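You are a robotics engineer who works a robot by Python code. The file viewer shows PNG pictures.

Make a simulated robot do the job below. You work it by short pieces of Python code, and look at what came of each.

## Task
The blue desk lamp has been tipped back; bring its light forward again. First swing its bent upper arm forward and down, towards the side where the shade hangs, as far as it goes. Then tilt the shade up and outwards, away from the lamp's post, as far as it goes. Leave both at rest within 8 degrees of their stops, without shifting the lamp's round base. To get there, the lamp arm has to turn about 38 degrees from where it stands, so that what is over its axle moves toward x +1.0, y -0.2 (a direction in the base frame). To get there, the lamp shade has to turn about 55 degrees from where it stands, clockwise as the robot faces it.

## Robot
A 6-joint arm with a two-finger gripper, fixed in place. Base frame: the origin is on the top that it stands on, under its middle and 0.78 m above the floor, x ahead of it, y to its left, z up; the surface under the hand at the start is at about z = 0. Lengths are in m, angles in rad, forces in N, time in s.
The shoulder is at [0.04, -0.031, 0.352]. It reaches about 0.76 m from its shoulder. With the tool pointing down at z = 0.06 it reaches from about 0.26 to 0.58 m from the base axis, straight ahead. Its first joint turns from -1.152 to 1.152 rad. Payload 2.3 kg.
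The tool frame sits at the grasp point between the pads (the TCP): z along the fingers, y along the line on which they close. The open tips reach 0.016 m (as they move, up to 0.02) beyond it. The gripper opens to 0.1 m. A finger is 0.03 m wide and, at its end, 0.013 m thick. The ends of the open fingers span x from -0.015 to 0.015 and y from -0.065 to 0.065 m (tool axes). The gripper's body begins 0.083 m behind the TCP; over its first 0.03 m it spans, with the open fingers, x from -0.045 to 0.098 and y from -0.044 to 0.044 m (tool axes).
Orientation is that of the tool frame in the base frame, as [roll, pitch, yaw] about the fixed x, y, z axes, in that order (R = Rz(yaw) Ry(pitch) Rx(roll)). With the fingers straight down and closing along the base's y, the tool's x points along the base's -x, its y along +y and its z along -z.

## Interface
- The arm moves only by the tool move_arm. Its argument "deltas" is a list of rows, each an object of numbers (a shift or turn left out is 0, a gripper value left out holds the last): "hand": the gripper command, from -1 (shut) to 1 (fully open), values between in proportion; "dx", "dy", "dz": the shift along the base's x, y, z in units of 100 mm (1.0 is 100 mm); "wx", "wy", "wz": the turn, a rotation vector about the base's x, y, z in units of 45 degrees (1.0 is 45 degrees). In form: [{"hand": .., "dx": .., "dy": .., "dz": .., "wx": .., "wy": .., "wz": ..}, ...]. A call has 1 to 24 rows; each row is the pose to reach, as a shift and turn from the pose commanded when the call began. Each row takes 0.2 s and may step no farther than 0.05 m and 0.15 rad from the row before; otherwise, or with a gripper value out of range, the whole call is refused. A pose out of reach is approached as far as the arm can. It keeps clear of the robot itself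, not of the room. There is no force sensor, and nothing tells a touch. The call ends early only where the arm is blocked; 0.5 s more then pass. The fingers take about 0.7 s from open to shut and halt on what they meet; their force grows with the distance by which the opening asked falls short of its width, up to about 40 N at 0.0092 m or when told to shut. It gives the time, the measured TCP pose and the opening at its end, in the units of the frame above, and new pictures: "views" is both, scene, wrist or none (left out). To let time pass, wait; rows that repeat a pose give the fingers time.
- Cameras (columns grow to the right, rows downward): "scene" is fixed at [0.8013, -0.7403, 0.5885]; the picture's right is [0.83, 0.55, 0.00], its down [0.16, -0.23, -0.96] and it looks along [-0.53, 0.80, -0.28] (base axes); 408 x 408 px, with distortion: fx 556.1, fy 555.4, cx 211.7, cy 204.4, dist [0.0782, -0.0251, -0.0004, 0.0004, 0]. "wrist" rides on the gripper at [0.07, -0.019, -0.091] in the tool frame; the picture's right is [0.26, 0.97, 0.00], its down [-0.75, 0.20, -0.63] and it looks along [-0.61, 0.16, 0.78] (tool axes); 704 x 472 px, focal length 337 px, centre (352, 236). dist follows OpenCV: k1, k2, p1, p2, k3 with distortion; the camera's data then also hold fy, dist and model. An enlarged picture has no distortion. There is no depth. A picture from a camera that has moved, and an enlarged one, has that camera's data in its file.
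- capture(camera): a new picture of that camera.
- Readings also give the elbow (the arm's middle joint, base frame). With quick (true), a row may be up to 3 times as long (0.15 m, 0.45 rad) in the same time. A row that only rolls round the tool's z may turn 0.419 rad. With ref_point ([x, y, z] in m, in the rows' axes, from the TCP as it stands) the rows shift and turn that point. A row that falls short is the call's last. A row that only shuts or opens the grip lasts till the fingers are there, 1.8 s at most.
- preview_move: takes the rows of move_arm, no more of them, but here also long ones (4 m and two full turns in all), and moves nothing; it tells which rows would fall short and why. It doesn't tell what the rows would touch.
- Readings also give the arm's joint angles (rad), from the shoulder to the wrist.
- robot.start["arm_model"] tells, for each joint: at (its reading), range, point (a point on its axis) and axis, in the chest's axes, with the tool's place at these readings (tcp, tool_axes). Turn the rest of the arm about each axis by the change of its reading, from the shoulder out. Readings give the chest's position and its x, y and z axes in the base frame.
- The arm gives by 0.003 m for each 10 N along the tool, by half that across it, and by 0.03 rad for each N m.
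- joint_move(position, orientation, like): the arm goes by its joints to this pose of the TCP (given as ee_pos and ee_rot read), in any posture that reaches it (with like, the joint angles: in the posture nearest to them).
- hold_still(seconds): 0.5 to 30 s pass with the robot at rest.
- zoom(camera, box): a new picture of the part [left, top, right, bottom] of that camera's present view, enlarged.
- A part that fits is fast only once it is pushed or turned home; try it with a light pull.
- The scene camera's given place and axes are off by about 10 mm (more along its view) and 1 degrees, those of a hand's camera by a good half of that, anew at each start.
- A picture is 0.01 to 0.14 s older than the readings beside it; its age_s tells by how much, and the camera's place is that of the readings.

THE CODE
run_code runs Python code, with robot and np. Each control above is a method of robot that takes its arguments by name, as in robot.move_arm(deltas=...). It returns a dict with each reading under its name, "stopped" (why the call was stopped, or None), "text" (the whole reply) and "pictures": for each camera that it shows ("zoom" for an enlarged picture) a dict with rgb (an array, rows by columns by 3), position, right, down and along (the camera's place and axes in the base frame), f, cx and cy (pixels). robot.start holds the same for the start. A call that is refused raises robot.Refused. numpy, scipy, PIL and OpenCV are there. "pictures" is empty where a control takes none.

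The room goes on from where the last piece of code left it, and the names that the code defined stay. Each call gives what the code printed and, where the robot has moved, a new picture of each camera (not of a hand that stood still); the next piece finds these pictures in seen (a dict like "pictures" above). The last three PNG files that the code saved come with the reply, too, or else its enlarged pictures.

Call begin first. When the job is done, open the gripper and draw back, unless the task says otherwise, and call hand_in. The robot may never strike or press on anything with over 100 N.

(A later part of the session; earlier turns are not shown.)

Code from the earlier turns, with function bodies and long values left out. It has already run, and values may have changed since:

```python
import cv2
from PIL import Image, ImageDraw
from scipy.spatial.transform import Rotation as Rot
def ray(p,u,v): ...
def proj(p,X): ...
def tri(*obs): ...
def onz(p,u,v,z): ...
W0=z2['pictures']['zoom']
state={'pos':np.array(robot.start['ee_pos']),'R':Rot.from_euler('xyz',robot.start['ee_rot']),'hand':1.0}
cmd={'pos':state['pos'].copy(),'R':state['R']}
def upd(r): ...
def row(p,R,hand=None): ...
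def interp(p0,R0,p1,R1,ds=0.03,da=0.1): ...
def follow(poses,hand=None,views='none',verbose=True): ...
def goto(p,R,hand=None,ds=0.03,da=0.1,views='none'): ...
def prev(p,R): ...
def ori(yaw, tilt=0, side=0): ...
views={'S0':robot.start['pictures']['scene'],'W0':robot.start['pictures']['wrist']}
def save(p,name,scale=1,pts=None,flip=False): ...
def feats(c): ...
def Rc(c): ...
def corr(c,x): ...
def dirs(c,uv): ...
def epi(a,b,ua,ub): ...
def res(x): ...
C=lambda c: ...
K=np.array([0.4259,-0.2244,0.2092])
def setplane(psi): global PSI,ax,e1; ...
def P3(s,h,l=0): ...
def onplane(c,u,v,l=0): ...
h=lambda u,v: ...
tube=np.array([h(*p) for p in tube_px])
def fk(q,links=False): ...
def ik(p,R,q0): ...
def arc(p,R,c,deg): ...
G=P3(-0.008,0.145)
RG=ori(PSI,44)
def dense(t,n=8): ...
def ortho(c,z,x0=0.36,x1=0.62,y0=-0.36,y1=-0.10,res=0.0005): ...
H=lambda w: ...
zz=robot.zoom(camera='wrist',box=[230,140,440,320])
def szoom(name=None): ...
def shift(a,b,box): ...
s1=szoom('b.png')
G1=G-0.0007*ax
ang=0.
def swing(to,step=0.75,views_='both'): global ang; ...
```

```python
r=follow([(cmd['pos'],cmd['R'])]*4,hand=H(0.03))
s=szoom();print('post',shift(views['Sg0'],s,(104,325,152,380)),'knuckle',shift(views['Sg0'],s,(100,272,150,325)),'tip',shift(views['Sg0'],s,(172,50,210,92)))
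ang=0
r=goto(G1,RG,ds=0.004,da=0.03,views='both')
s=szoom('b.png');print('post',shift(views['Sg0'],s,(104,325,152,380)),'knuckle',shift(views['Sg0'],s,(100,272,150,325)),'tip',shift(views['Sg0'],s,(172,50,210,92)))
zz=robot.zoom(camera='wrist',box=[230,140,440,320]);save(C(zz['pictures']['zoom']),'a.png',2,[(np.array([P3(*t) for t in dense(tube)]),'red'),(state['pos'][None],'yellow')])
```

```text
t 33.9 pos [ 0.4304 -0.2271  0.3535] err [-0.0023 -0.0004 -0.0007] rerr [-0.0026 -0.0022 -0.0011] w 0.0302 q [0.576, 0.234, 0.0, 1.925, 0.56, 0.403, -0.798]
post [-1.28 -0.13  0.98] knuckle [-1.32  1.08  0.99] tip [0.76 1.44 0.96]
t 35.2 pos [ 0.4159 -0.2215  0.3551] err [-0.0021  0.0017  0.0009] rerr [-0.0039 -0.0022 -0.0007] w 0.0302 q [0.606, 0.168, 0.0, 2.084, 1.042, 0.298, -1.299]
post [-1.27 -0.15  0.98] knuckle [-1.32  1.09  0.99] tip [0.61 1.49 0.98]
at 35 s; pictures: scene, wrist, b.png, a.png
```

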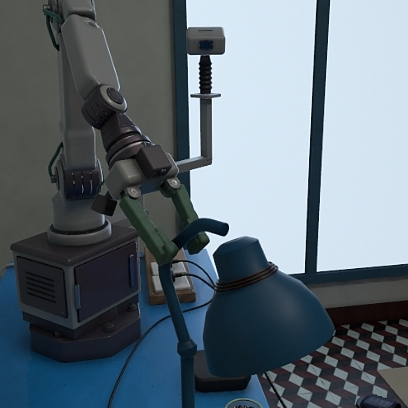

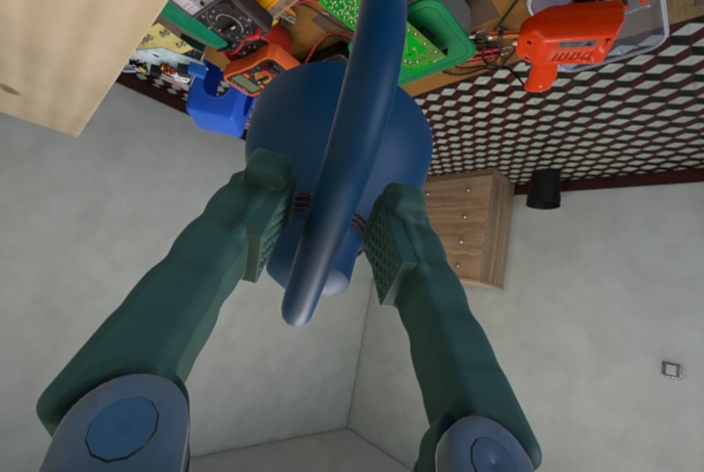

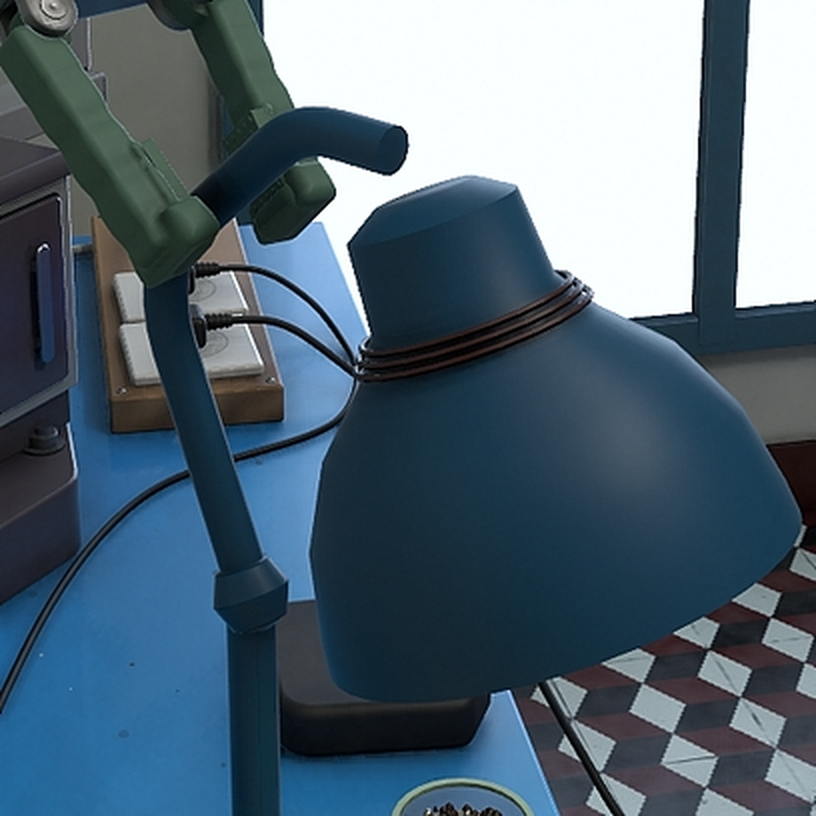

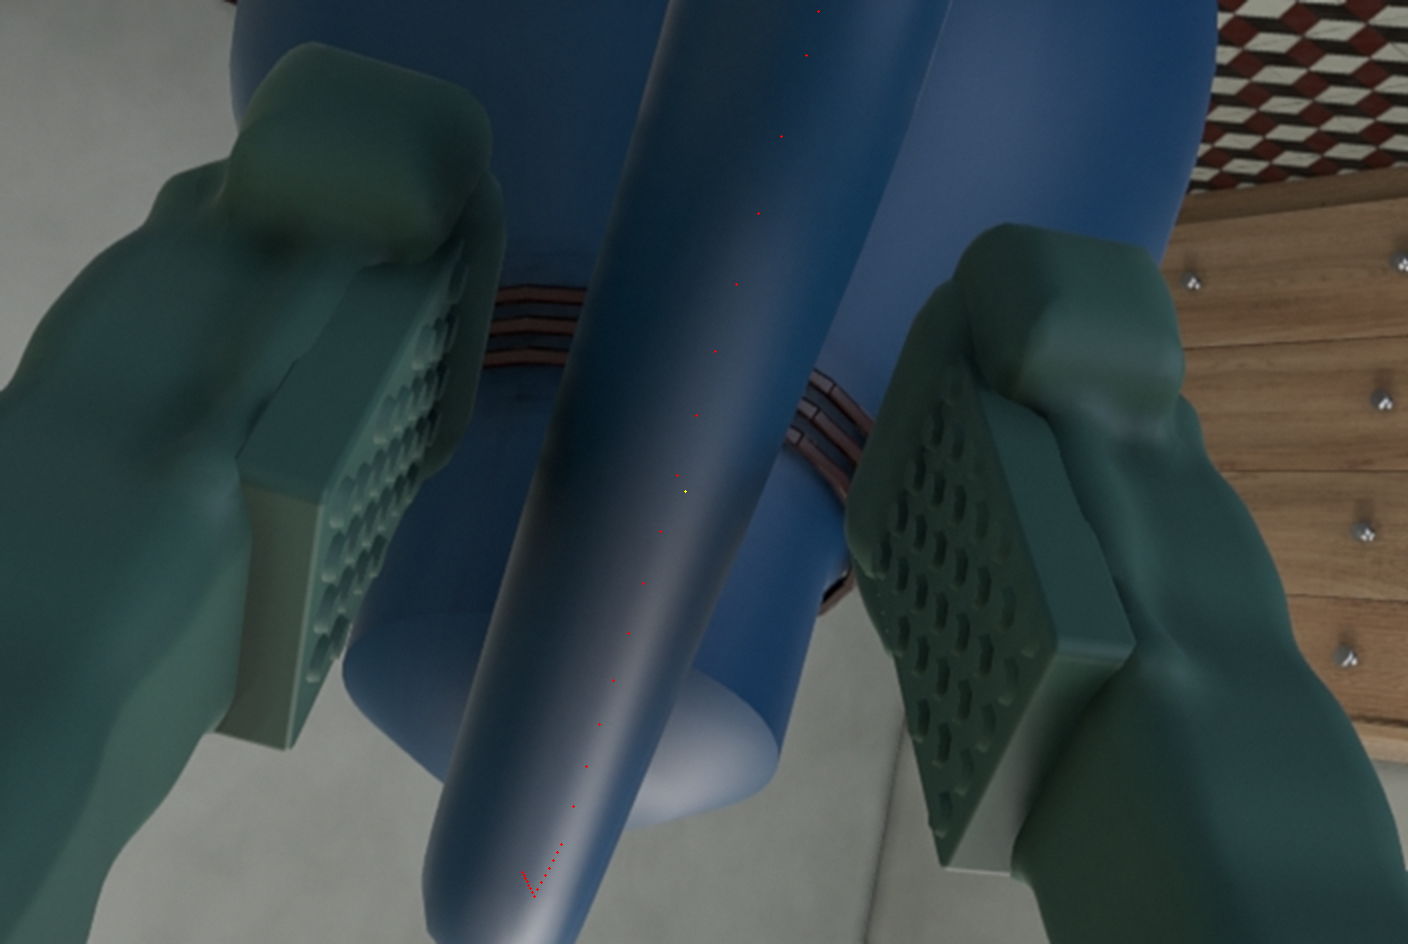

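```python
G1=G-0.0012*ax-0.002*RG.apply([0,0,1])+0.001*e1
r=follow([(G1,RG)]*3,hand=H(0.018))
print('lateral',(state['pos']-K)@ax)
r=follow([(G1,RG)]*3,hand=H(0.011))
r=follow([(G1,RG)]*4,hand=-1,views='both')
def chk(name='b.png'):
    s=szoom(name);print('post',shift(views['Sg0'],s,(104,325,152,380)),'knuckle',shift(views['Sg0'],s,(100,272,150,325)),'tip',shift(views['Sg0'],s,(172,50,210,92)));return s
s=chk();print('lateral',(state['pos']-K)@ax)
views['grip']=r['pictures']['wrist']
```

```text
t 35.8 pos [ 0.4167 -0.2232  0.3555] err [-0.0008  0.0004 -0.0001] rerr [-0.0039 -0.0022 -0.0007] w 0.018 q [0.606, 0.166, 0.0, 2.082, 1.031, 0.3, -1.288]
lateral -0.0009486429347980719
t 36.8 pos [ 0.4158 -0.2234  0.3555] err [-0.0017  0.0002 -0.0001] rerr [-0.0039 -0.0022 -0.0027] w 0.0121 q [0.607, 0.168, 0.0, 2.082, 1.031, 0.298, -1.288]
t 38.0 pos [ 0.4166 -0.2233  0.355 ] err [-0.0009  0.0003 -0.0006] rerr [ 0.0037 -0.002  -0.0066] w 0.0101 q [0.604, 0.171, 0.0, 2.08, 1.026, 0.295, -1.269]
post [-1.04 -0.39  1.  ] knuckle [-1.04 -0.01  1.  ] tip [0.1  0.83 1.  ]
lateral -0.0010689657957945779
at 38 s; pictures: scene, wrist, b.png
```

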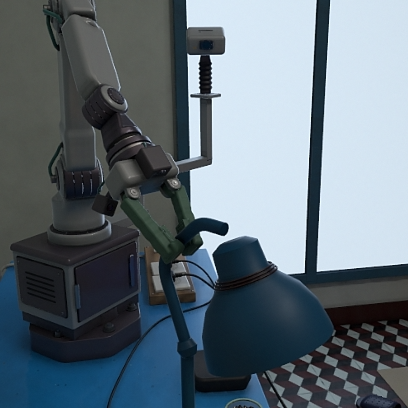

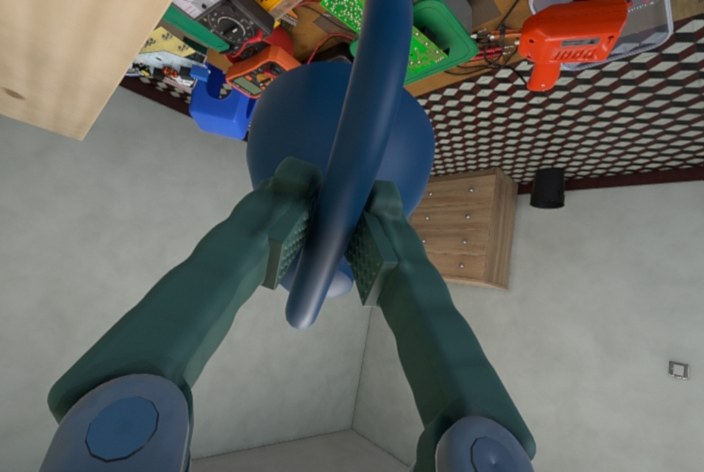

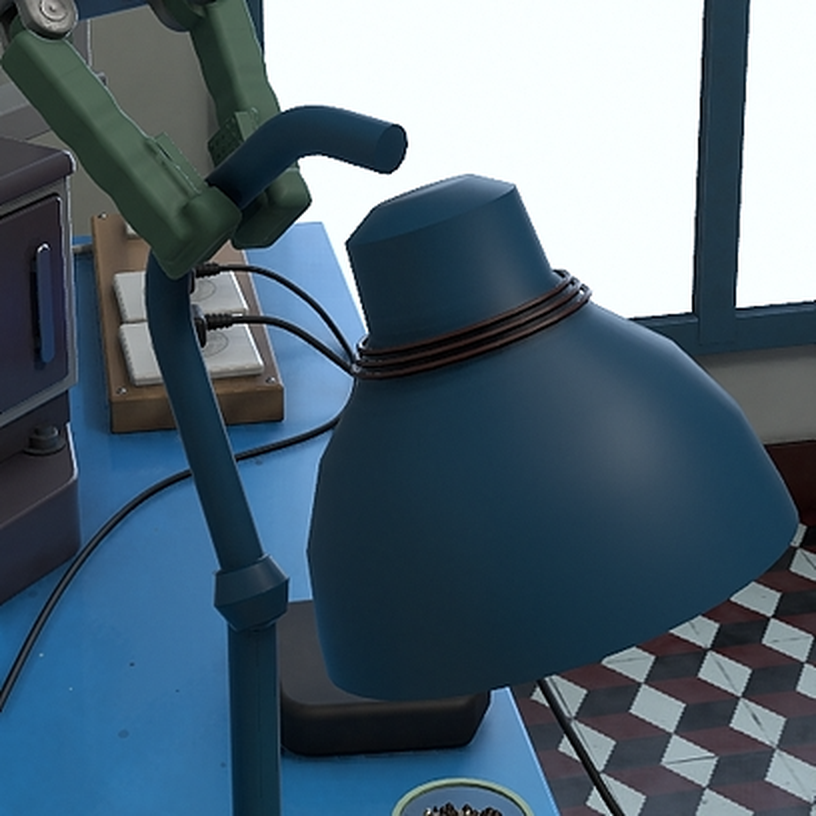

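```python
setplane(-14.0)
RG=Rot.from_rotvec(RG.apply([0,0,1])*np.radians(0.8))*RG
r=follow([(G1,RG)]*2);s=chk(None)
ang=0
def swing(to,step=0.75,views_='both'):
    global ang
    n=int(np.ceil(abs(to-ang)/step))
    r=follow([arc(G1,RG,K,a) for a in np.linspace(ang,to,n+1)[1:]],views=views_);ang=to
    print('ang',ang,end=' ');s=chk()
    if 'wrist' in r['pictures']: print('lamp in hand',shift(views['grip'],r['pictures']['wrist'],(275,290,355,335)))
    return r,s
r,s=swing(3)
```

```text
t 39.2 pos [ 0.4169 -0.2237  0.3548] err [-0.0006 -0.0001 -0.0008] rerr [ 0.0029  0.0053 -0.0026] w 0.0097 q [0.604, 0.175, 0.0, 2.068, 0.986, 0.304, -1.222]
post [-0.86 -0.74  0.99] knuckle [-0.68 -0.28  0.99] tip [1.19 0.8  0.99]
t 40.2 pos [ 0.4237 -0.225   0.3575] err [-0.0012  0.0005  0.0016] rerr [-0.0031 -0.0018 -0.0046] w 0.0094 q [0.588, 0.197, 0.0, 1.997, 0.735, 0.346, -0.962]
ang 3 post [0.91 0.54 0.99] knuckle [ 2.   -0.59  0.99] tip [10.91  0.5   0.98]
lamp in hand [1.17 4.77 0.98]
at 40 s; pictures: scene, wrist, b.png
```

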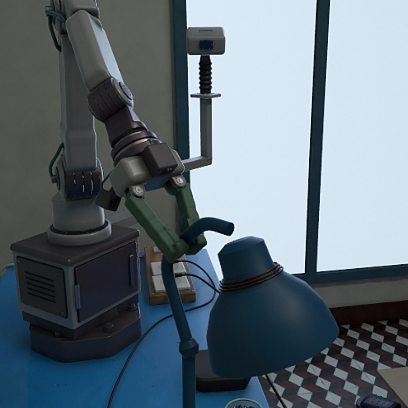

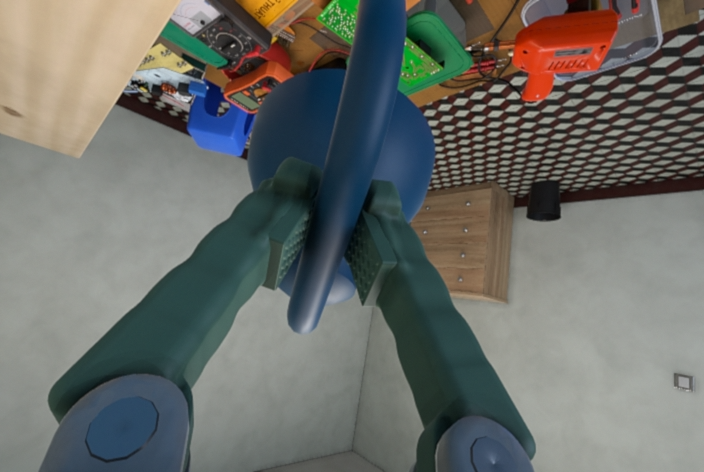

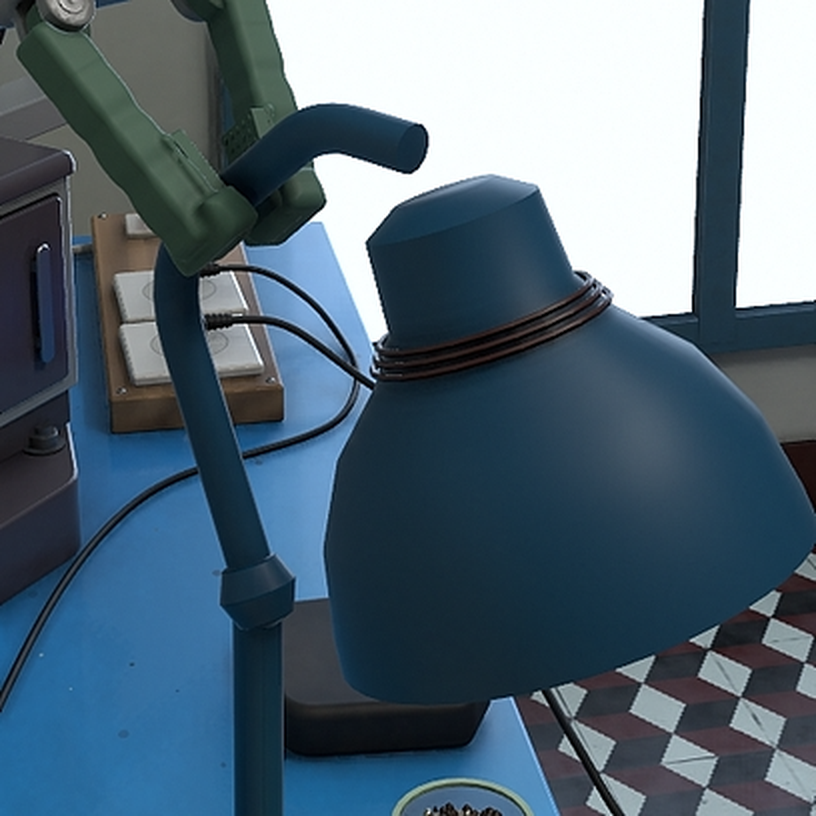

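```python
r,s=swing(6)
```

```text
t 41.4 pos [ 0.4303 -0.2281  0.359 ] err [-0.0021 -0.0007  0.0033] rerr [-0.003  -0.0022 -0.0045] w 0.0089 q [0.578, 0.227, 0.0, 1.913, 0.536, 0.417, -0.754]
ang 6 post [2.19 0.92 0.98] knuckle [ 4.08 -0.8   0.98] tip [12.    0.18  0.81]
lamp in hand [1.06 9.46 0.97]
at 41 s; pictures: scene, wrist, b.png
```

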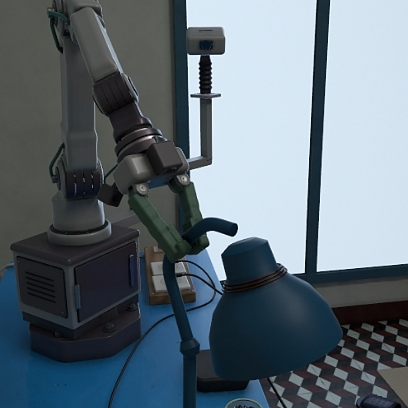

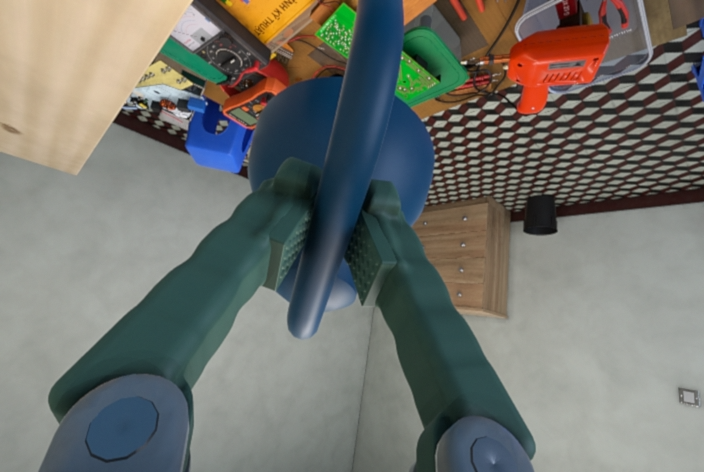

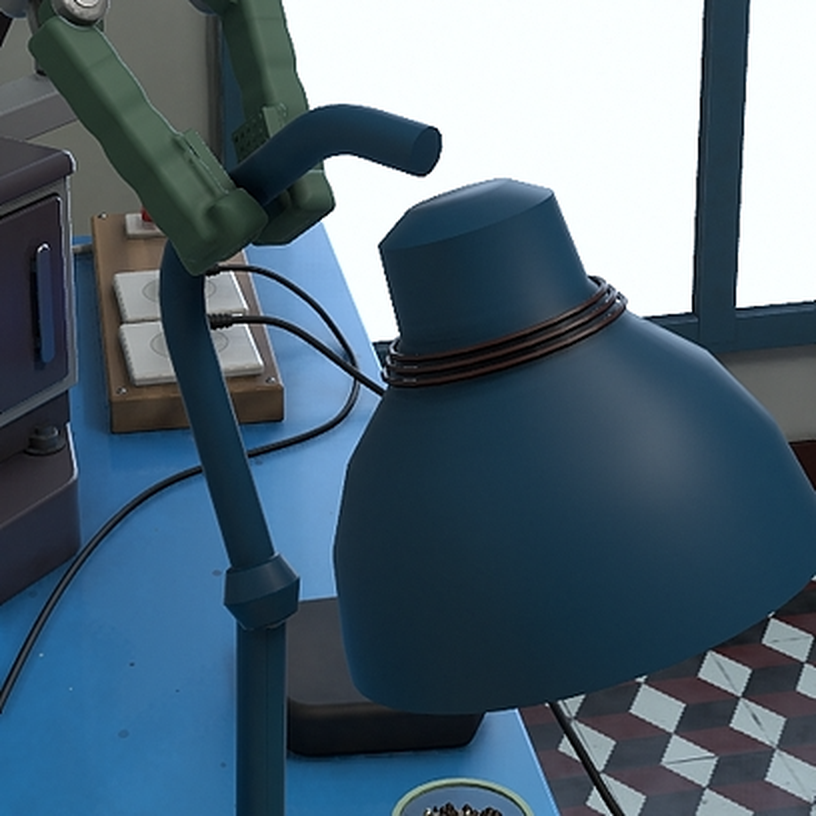

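```python
r,s=swing(4,step=0.5);r,s=swing(3,step=0.5)
```

```text
t 42.4 pos [ 0.4274 -0.2263  0.3579] err [ 0.     -0.0002  0.002 ] rerr [-0.0001  0.0063 -0.0059] w 0.0089 q [0.583, 0.209, 0.0, 1.96, 0.628, 0.377, -0.852]
ang 4 post [0.91 0.54 0.99] knuckle [ 2.24 -0.34  0.98] tip [12.    0.92  0.98]
lamp in hand [1.07 8.51 0.97]
t 43.2 pos [ 0.4239 -0.226   0.3567] err [-0.001  -0.0005  0.0008] rerr [ 0.0031  0.01   -0.006 ] w 0.0089 q [0.588, 0.201, 0.0, 1.986, 0.695, 0.358, -0.92]
ang 3 post [-0.03  0.04  0.99] knuckle [0.94 0.08 0.99] tip [9.18 0.91 0.99]
lamp in hand [1.31 7.97 0.98]
at 43 s; pictures: scene, wrist, b.png
```

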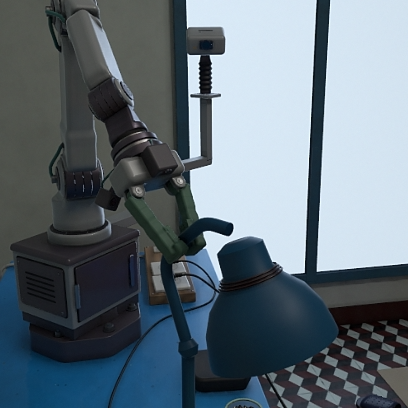

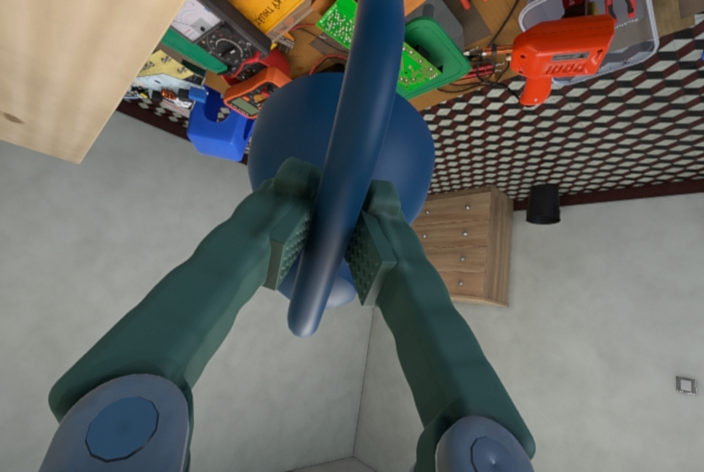

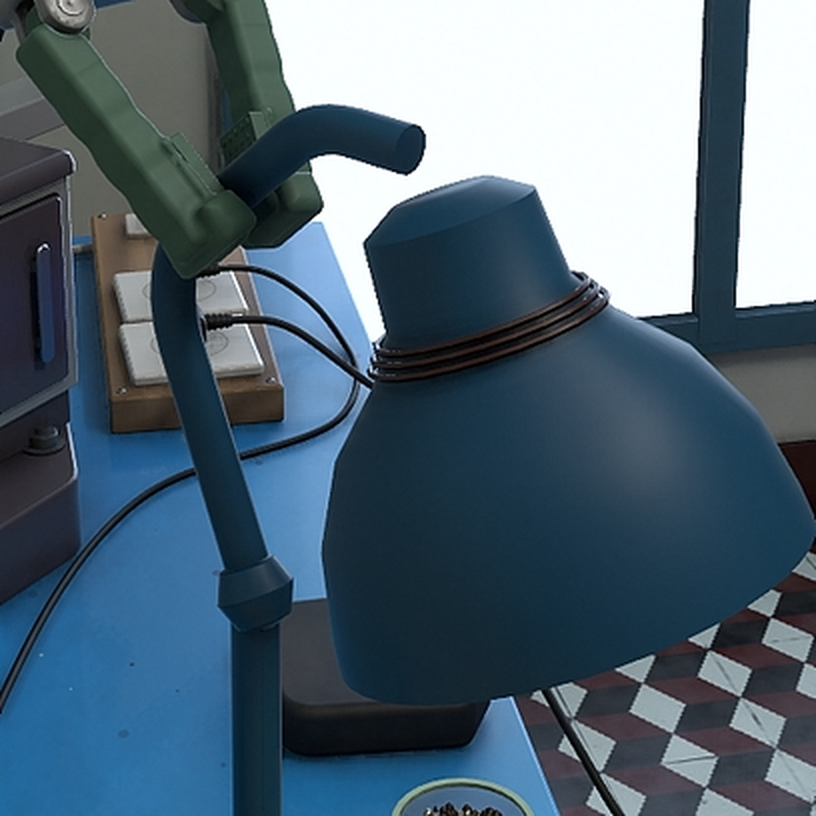

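```python
r,s=swing(2.2,step=0.4,views_='none')
follow([(cmd['pos'],cmd['R'])]*4,hand=H(0.04));s=chk(None)
goto(cmd['pos']-0.07*cmd['R'].apply([0,0,1]),cmd['R'],hand=H(0.06),ds=0.015)
r=goto(robot.start['ee_pos'],Rot.from_euler('xyz',robot.start['ee_rot']),hand=1,views='both')
s=chk()
zz=robot.zoom(camera='wrist',box=[160,100,440,380])['pictures']['zoom']
Image.fromarray(np.hstack([ortho(C(W0),0.016),ortho(C(zz),0.016)])).save('base.png')
def basecheck(new,ref):
    a,b=dict(rgb=ortho(C(ref),0.016)),dict(rgb=ortho(C(new),0.016))
    for n,bx in [('left',(170,110,300,200)),('switch',(190,275,300,380)),('right',(310,90,400,190))]:
        print(n,shift(a,b,bx)*[0.5,-0.5,1],'mm')
basecheck(zz,W0)
```

```text
t 43.9 pos [ 0.4214 -0.2261  0.3551] err [-0.0015 -0.0011 -0.0008] rerr [ 0.0098  0.0124 -0.0027] w 0.0089 q [0.597, 0.197, 0.0, 2.004, 0.759, 0.349, -0.988]
ang 2.2 post [-1.03 -0.4   0.99] knuckle [-0.43  0.85  0.98] tip [5.89 1.24 0.99]
t 45.7 pos [ 0.421  -0.2247  0.3562] err [-0.0019  0.0003  0.0003] rerr [-0.001   0.0007  0.0017] w 0.0398 q [0.595, 0.19, 0.0, 2.018, 0.799, 0.335, -1.033]
post [-3.08 -1.77  0.99] knuckle [-3.09  2.26  0.99] tip [-0.22  2.05  0.96]
t 47.1 pos [ 0.3761 -0.2125  0.4078] err [-0.0014  0.0018 -0.0002] rerr [-0.001   0.0007  0.0017] w 0.0598 q [0.649, -0.026, 0.0, 2.049, 0.586, 0.508, -0.834]
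t 49.2 pos [ 0.2596 -0.2047  0.4776] err [-0.0019 -0.001  -0.0005] rerr [-0.001   0.     -0.0002] w 0.0998 q [0.661, 0.044, 0.0, 1.454, -0.005, 1.644, -0.66]
post [-3.09 -1.76  0.99] knuckle [-3.09  2.25  0.99] tip [-0.34  2.11  0.99]
left [-0.125 -1.475  0.99 ] mm
switch [ 0.71 -2.62  0.96] mm
right [-0.065 -1.52   1.   ] mm
at 49 s; pictures: scene, wrist, b.png, base.png
```

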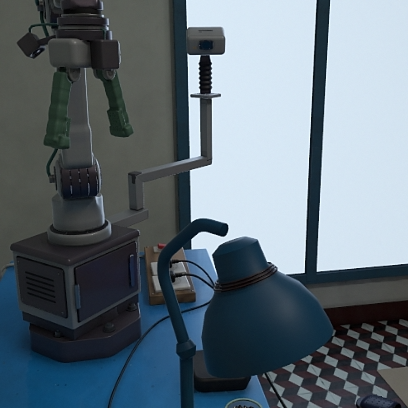

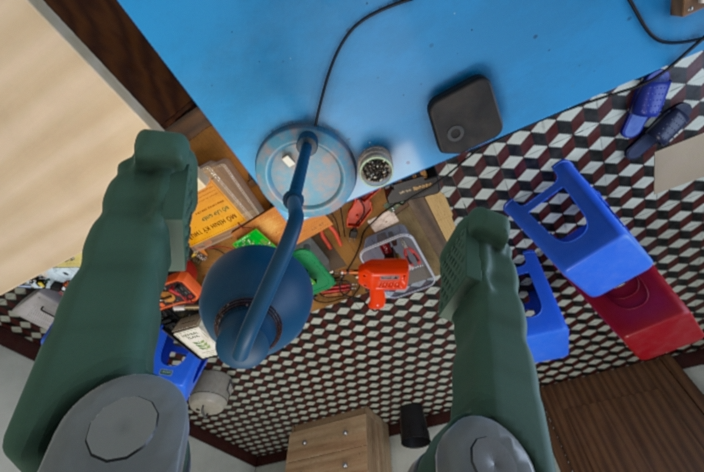

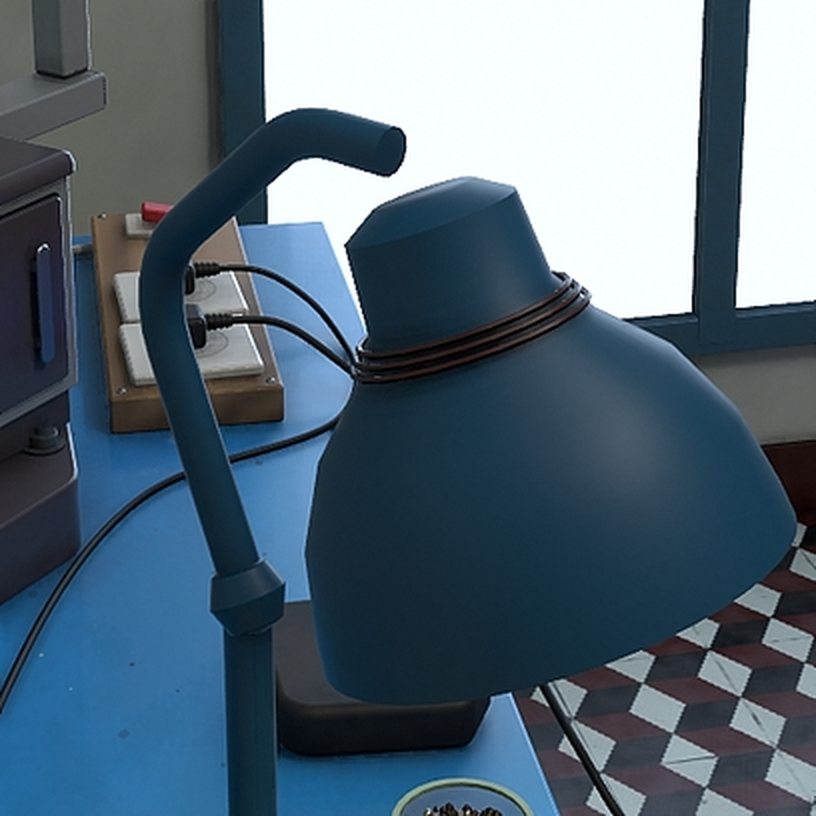

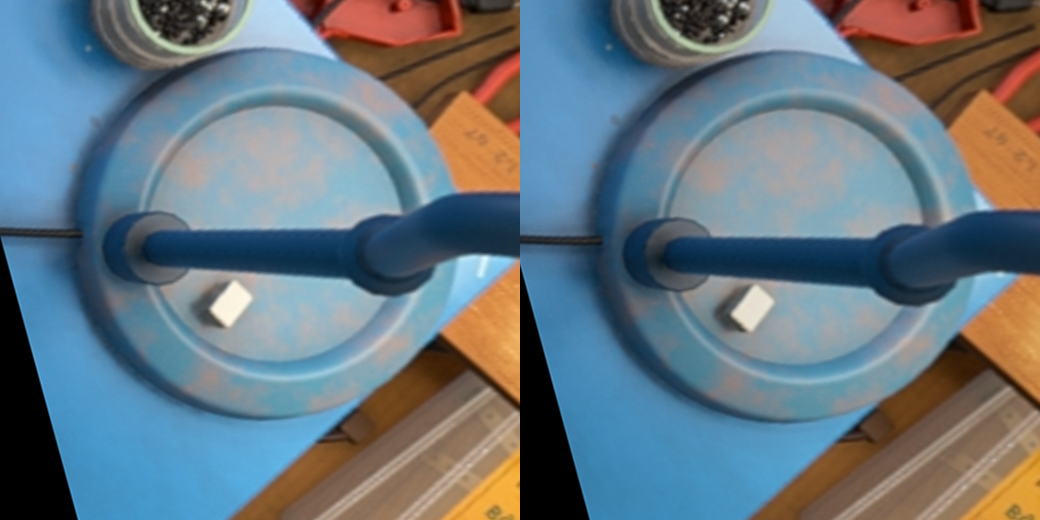

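```python
views['rest1']=s;views['W0b']=zz
K=np.array([0.4261,-0.2277,0.2092]);setplane(-13.0)
print('scene proj knuckle,tip',proj(s,[K,P3(0.069,0.1797)]))
cp=np.array([0.0305,0.1845])       # top of the bend, in the lamp's plane
TILT=25;RP=ori(PSI,TILT);zt=RP.apply([0,0,1])
hov=P3(*cp)-(0.02+0.02)*zt
q=state['q']
for d in [0,10,20,30,40]:
    pc=arc(P3(*cp),RP,K,d)[0];q,e=ik(pc-0.018*zt,RP,q);print(d,q,round(e,4))
goto(hov-0.04*zt,RP,hand=-1)
r=goto(hov,RP,hand=-1,ds=0.01,views='both')
s=chk()
zz=robot.zoom(camera='wrist',box=[230,100,470,340]);save(C(zz['pictures']['zoom']),'a.png',2,[(np.array([P3(*t) for t in dense(tube)]),'red'),(np.array([state['pos']+k*state['R'].apply([0,0,1]) for k in np.arange(0,0.05,0.005)]),'yellow')])
```

```text
scene proj knuckle,tip [[129.9243 299.1272]
 [203.4647  74.3511]]
0 [ 0.5327  0.3453  0.      1.4126  0.1548  0.9708 -0.3666] 0.0
10 [ 0.5115  0.4583  0.      1.268   0.1416  0.999  -0.3362] 0.0
20 [ 0.494   0.5738  0.      1.1275  0.1313  1.0213 -0.312 ] 0.0
30 [ 0.4799  0.6895  0.      0.9943  0.1233  1.037  -0.2931] 0.0
40 [ 0.4688  0.8022  0.      0.8731  0.1175  1.0441 -0.2793] 0.0
t 50.9 pos [ 0.4226 -0.2245  0.4663] err [-0.0003  0.0025  0.0001] rerr [ 0.0015  0.0041 -0.0005] w 0.0002 q [0.55, 0.257, 0.0, 1.309, 0.145, 1.168, -0.353]
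t 52.3 pos [ 0.439  -0.2304  0.4314] err [-0.0003  0.0004  0.0014] rerr [-0.0007  0.0036  0.0006] w 0.0002 q [0.538, 0.307, 0.0, 1.386, 0.15, 1.037, -0.361]
post [-3.09 -1.8   0.99] knuckle [-3.09  2.25  0.99] tip [-0.34  2.1   0.99]
at 52 s; pictures: scene, wrist, b.png, a.png
```

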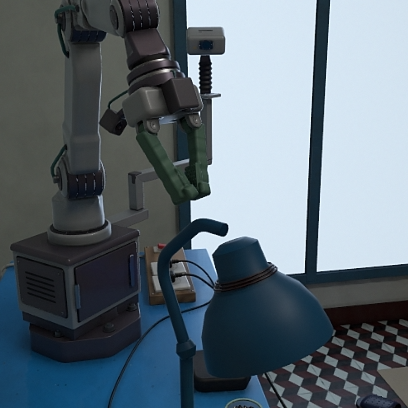

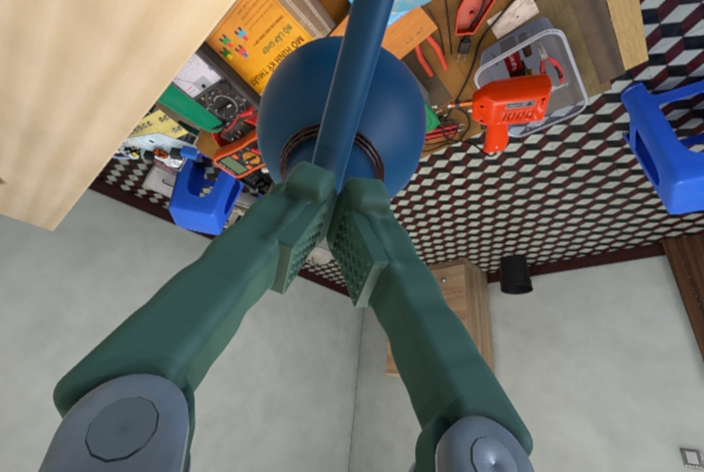

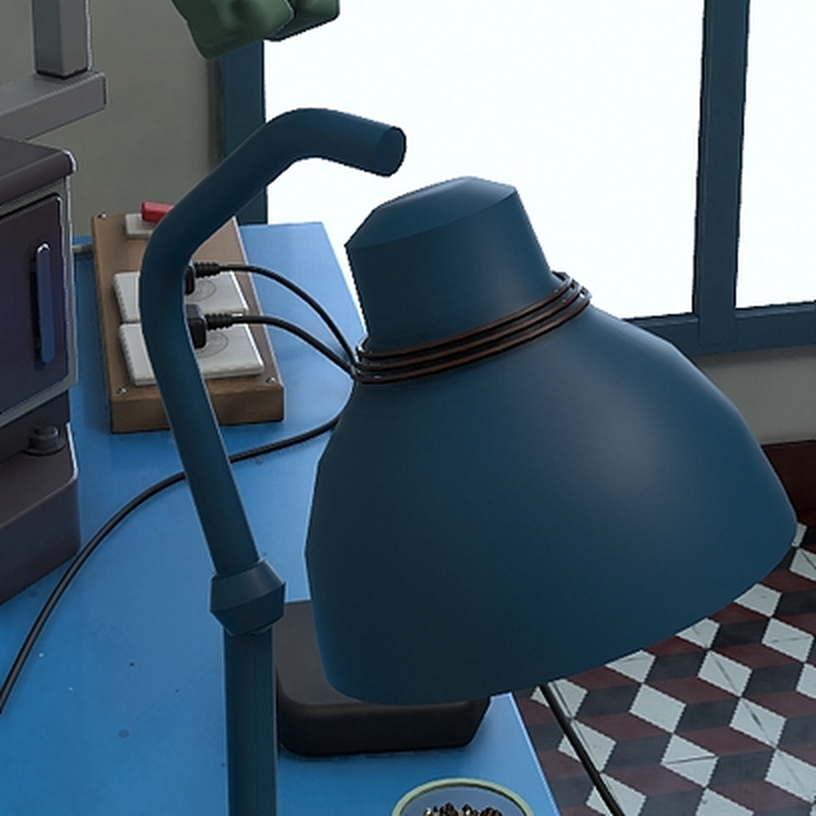

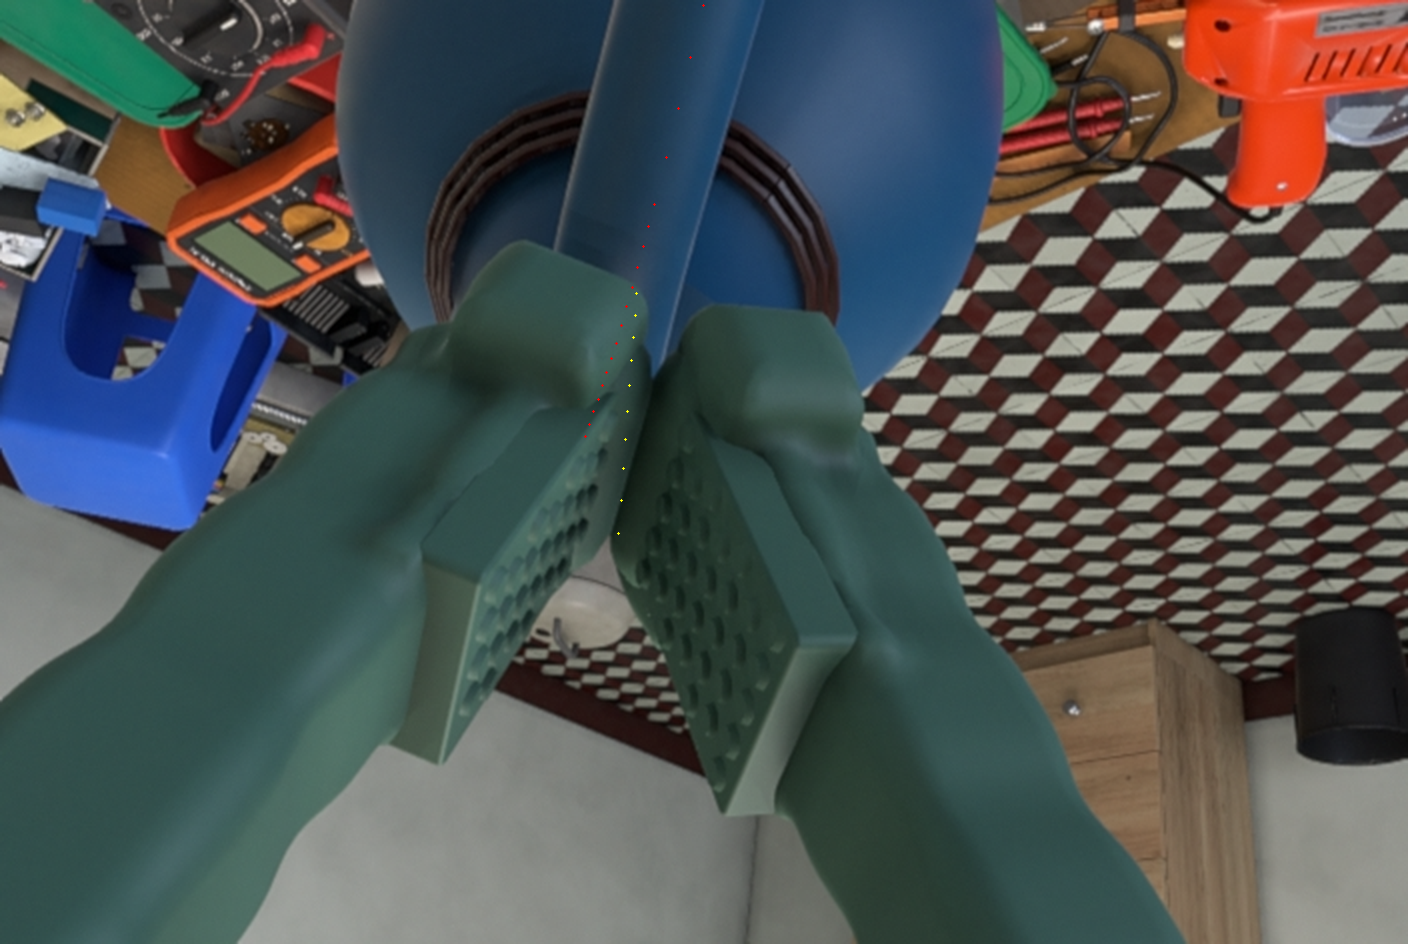

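```python
LAT=-0.0025
def track(s,ref=None):
    ref=ref or views['rest1']
    return shift(ref,s,(100,335,150,385))[0],shift(ref,s,(100,272,150,325))[:2]
def info(name='b.png'):
    s=szoom(name);e=state['pos']-cmd['pos']
    print('   give s,l,h (mm)',np.round([e@e1*1e3,e@ax*1e3,e[2]*1e3],1),'tcp s,l,h',np.round([(state['pos']-K)@e1,(state['pos']-K)@ax,(state['pos']-K)[2]],4),'post,knuckle',track(s),'tip',shift(views['rest1'],s,(180,54,208,92)),'w',state['w']);return s
def press(delta,phi=0):
    pc=arc(P3(*cp,LAT),RP,K,phi)[0];return pc+(delta-0.02)*zt
for d in [-0.008,-0.004,-0.001,0.002]:
    follow(interp(cmd['pos'],cmd['R'],press(d),RP,0.004)+[(press(d),RP)],hand=-1,verbose=False);print(d);s=info()
zz=robot.zoom(camera='wrist',box=[230,100,470,340]);save(C(zz['pictures']['zoom']),'a.png',2)
```

```text
-0.008
   give s,l,h (mm) [-0.4 -1.   0.9] tcp s,l,h [ 0.0183 -0.0035  0.2108] post,knuckle (np.float64(-0.01), array([ 0., -0.])) tip [0. 0. 1.] w 0.0002
-0.004
   give s,l,h (mm) [-1.2  0.7  0.3] tcp s,l,h [ 0.0192 -0.0018  0.2066] post,knuckle (np.float64(-0.01), array([ 0.  , -0.01])) tip [0. 0. 1.] w 0.0002
-0.001
   give s,l,h (mm) [-1.5 -0.2  0.4] tcp s,l,h [ 0.0201 -0.0027  0.2039] post,knuckle (np.float64(-0.01), array([-0., -0.])) tip [0. 0. 1.] w 0.0002
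0.002
   give s,l,h (mm) [-0.1 -1.3  1.1] tcp s,l,h [ 0.0228 -0.0038  0.2019] post,knuckle (np.float64(-0.01), array([ 0., -0.])) tip [ 0. -0.  1.] w 0.0002
at 55 s; pictures: scene, wrist, b.png, a.png
```

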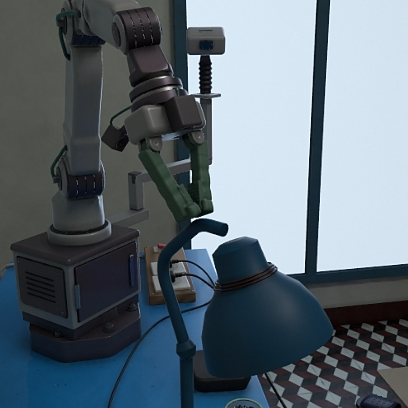

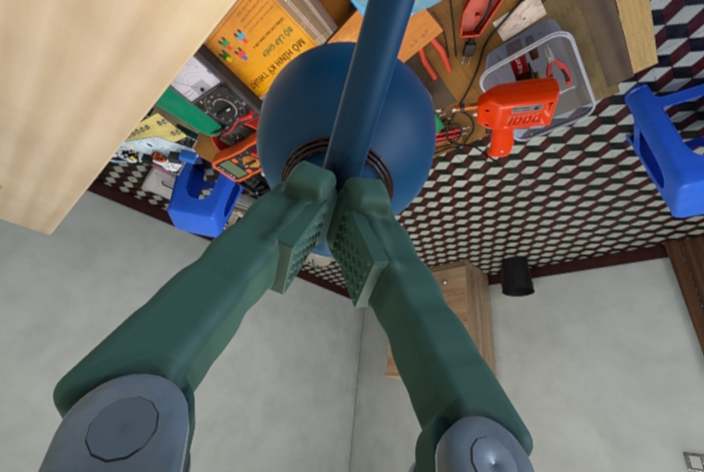

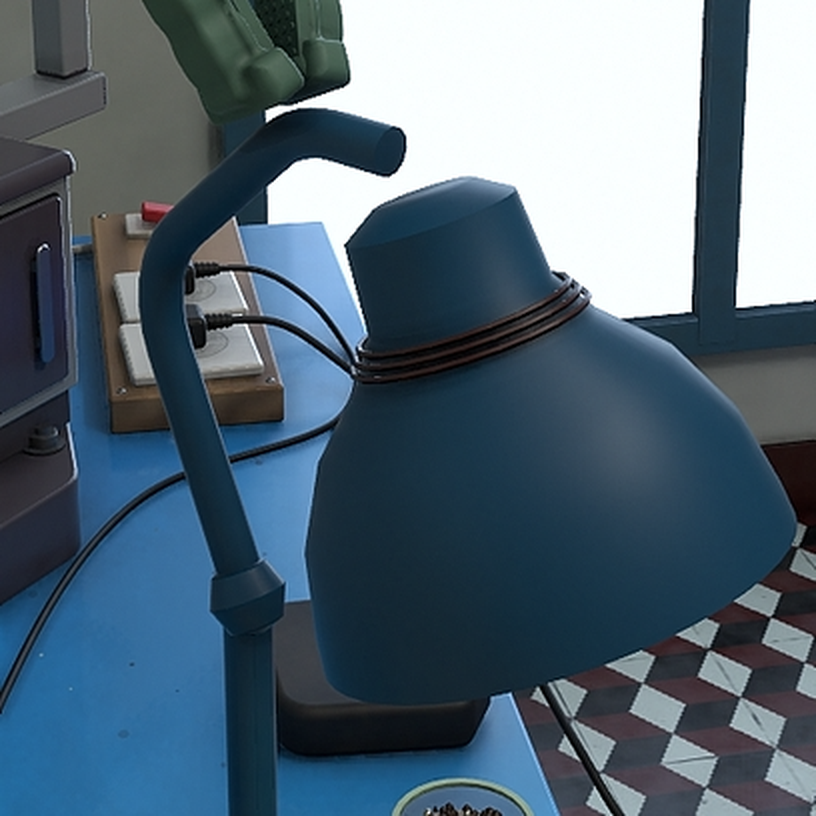

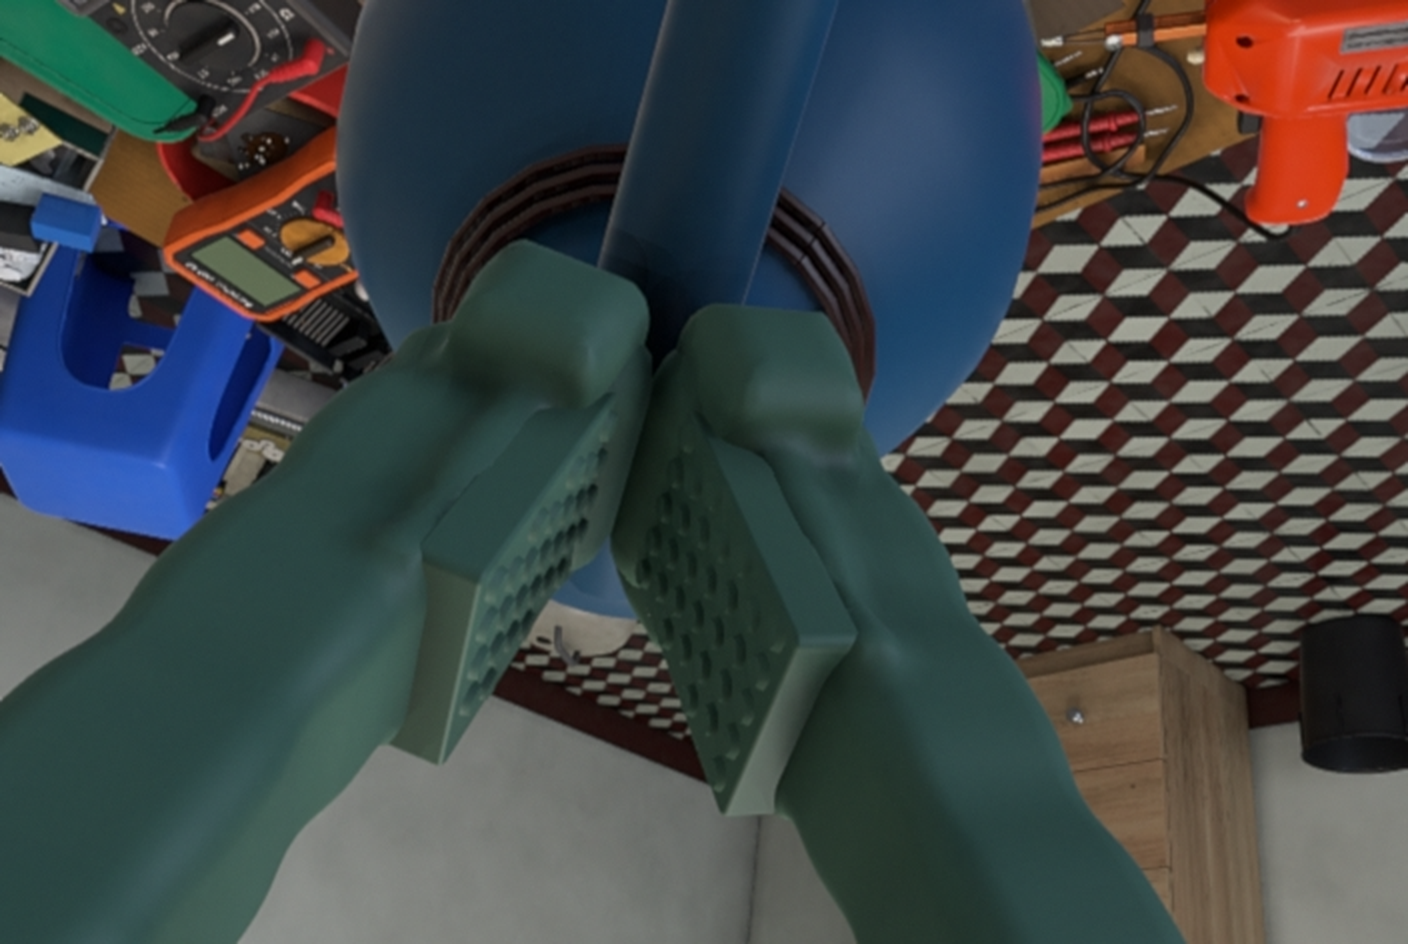

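```python
LAT=-0.0033
for d in [0.005,0.0075,0.010,0.012]:
    follow([(press(d),RP)]*2,hand=-1,verbose=False);print(d);s=info()
    if abs(track(s)[0])>1.5: break
```

```text
0.005
   give s,l,h (mm) [-0.4  0.1  0.8] tcp s,l,h [ 0.0237 -0.0032  0.1989] post,knuckle (np.float64(-0.01), array([ 0.  , -0.01])) tip [ 0. -0.  1.] w 0.0002
0.0075
   give s,l,h (mm) [-1.1  0.2  2.8] tcp s,l,h [ 0.0241 -0.0031  0.1986] post,knuckle (np.float64(-0.01), array([ 0.01, -0.01])) tip [0.09 0.08 1.  ] w 0.0002
0.01
   give s,l,h (mm) [-1.7  0.6  4.4] tcp s,l,h [ 0.0245 -0.0027  0.198 ] post,knuckle (np.float64(-0.0), array([ 0.03, -0.01])) tip [1.44 1.07 0.98] w 0.0002
0.012
   give s,l,h (mm) [-1.4  1.2  5.8] tcp s,l,h [ 0.0257 -0.0021  0.1976] post,knuckle (np.float64(-0.0), array([ 0.05, -0.01])) tip [2.55 2.02 0.98] w 0.0002
at 57 s; pictures: scene, wrist, b.png
```

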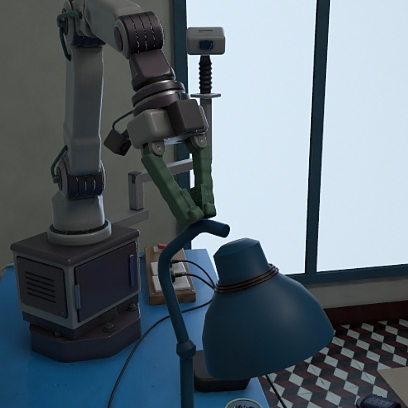

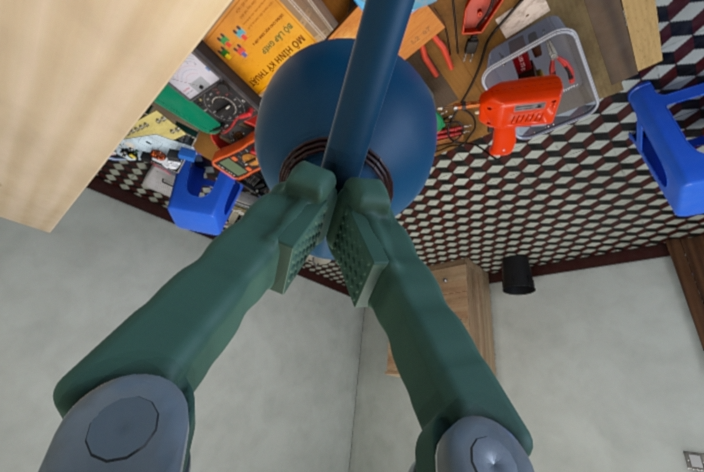

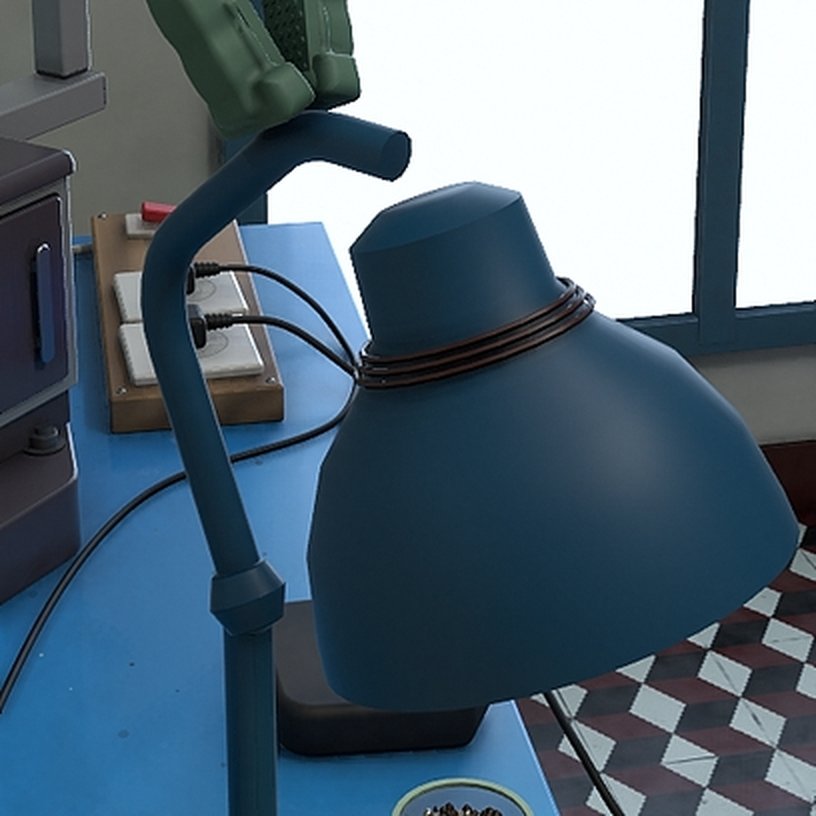

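```python
phi=0.6;DL=0.012
def adv(to,dl,step=0.5):
    global phi,DL
    n=max(1,int(np.ceil(abs(to-phi)/step)))
    follow([(press(d,a),RP) for a,d in zip(np.linspace(phi,to,n+1)[1:],np.linspace(DL,dl,n+1)[1:])],hand=-1,verbose=False)
    phi=to;DL=dl;print('phi',phi,'dl',dl);return info()
for a in [2,4,6,8]:
    s=adv(a,0.0115)
    if abs(track(s)[0])>1.2: break
```

```text
phi 2 dl 0.0115
   give s,l,h (mm) [-1.4  0.9  6.9] tcp s,l,h [ 0.032  -0.0024  0.1979] post,knuckle (np.float64(-0.01), array([ 0.18, -0.02])) tip [9.76 8.17 0.98] w 0.0002
phi 4 dl 0.0115
   give s,l,h (mm) [-1.8  1.1  5.1] tcp s,l,h [ 0.0379 -0.0022  0.1947] post,knuckle (np.float64(-0.01), array([ 0.29, -0.07])) tip [12.   12.    0.71] w 0.0002
phi 6 dl 0.0115
   give s,l,h (mm) [-1.4  0.1  4.9] tcp s,l,h [ 0.0447 -0.0032  0.1929] post,knuckle (np.float64(-0.02), array([ 0.37, -0.11])) tip [ 1.6  12.    0.64] w 0.0002
phi 8 dl 0.0115
   give s,l,h (mm) [-0.6  1.7  5. ] tcp s,l,h [ 0.0517 -0.0016  0.1912] post,knuckle (np.float64(-0.03), array([ 0.39, -0.09])) tip [  7.63 -12.     0.62] w 0.0002
at 61 s; pictures: scene, wrist, b.png
```

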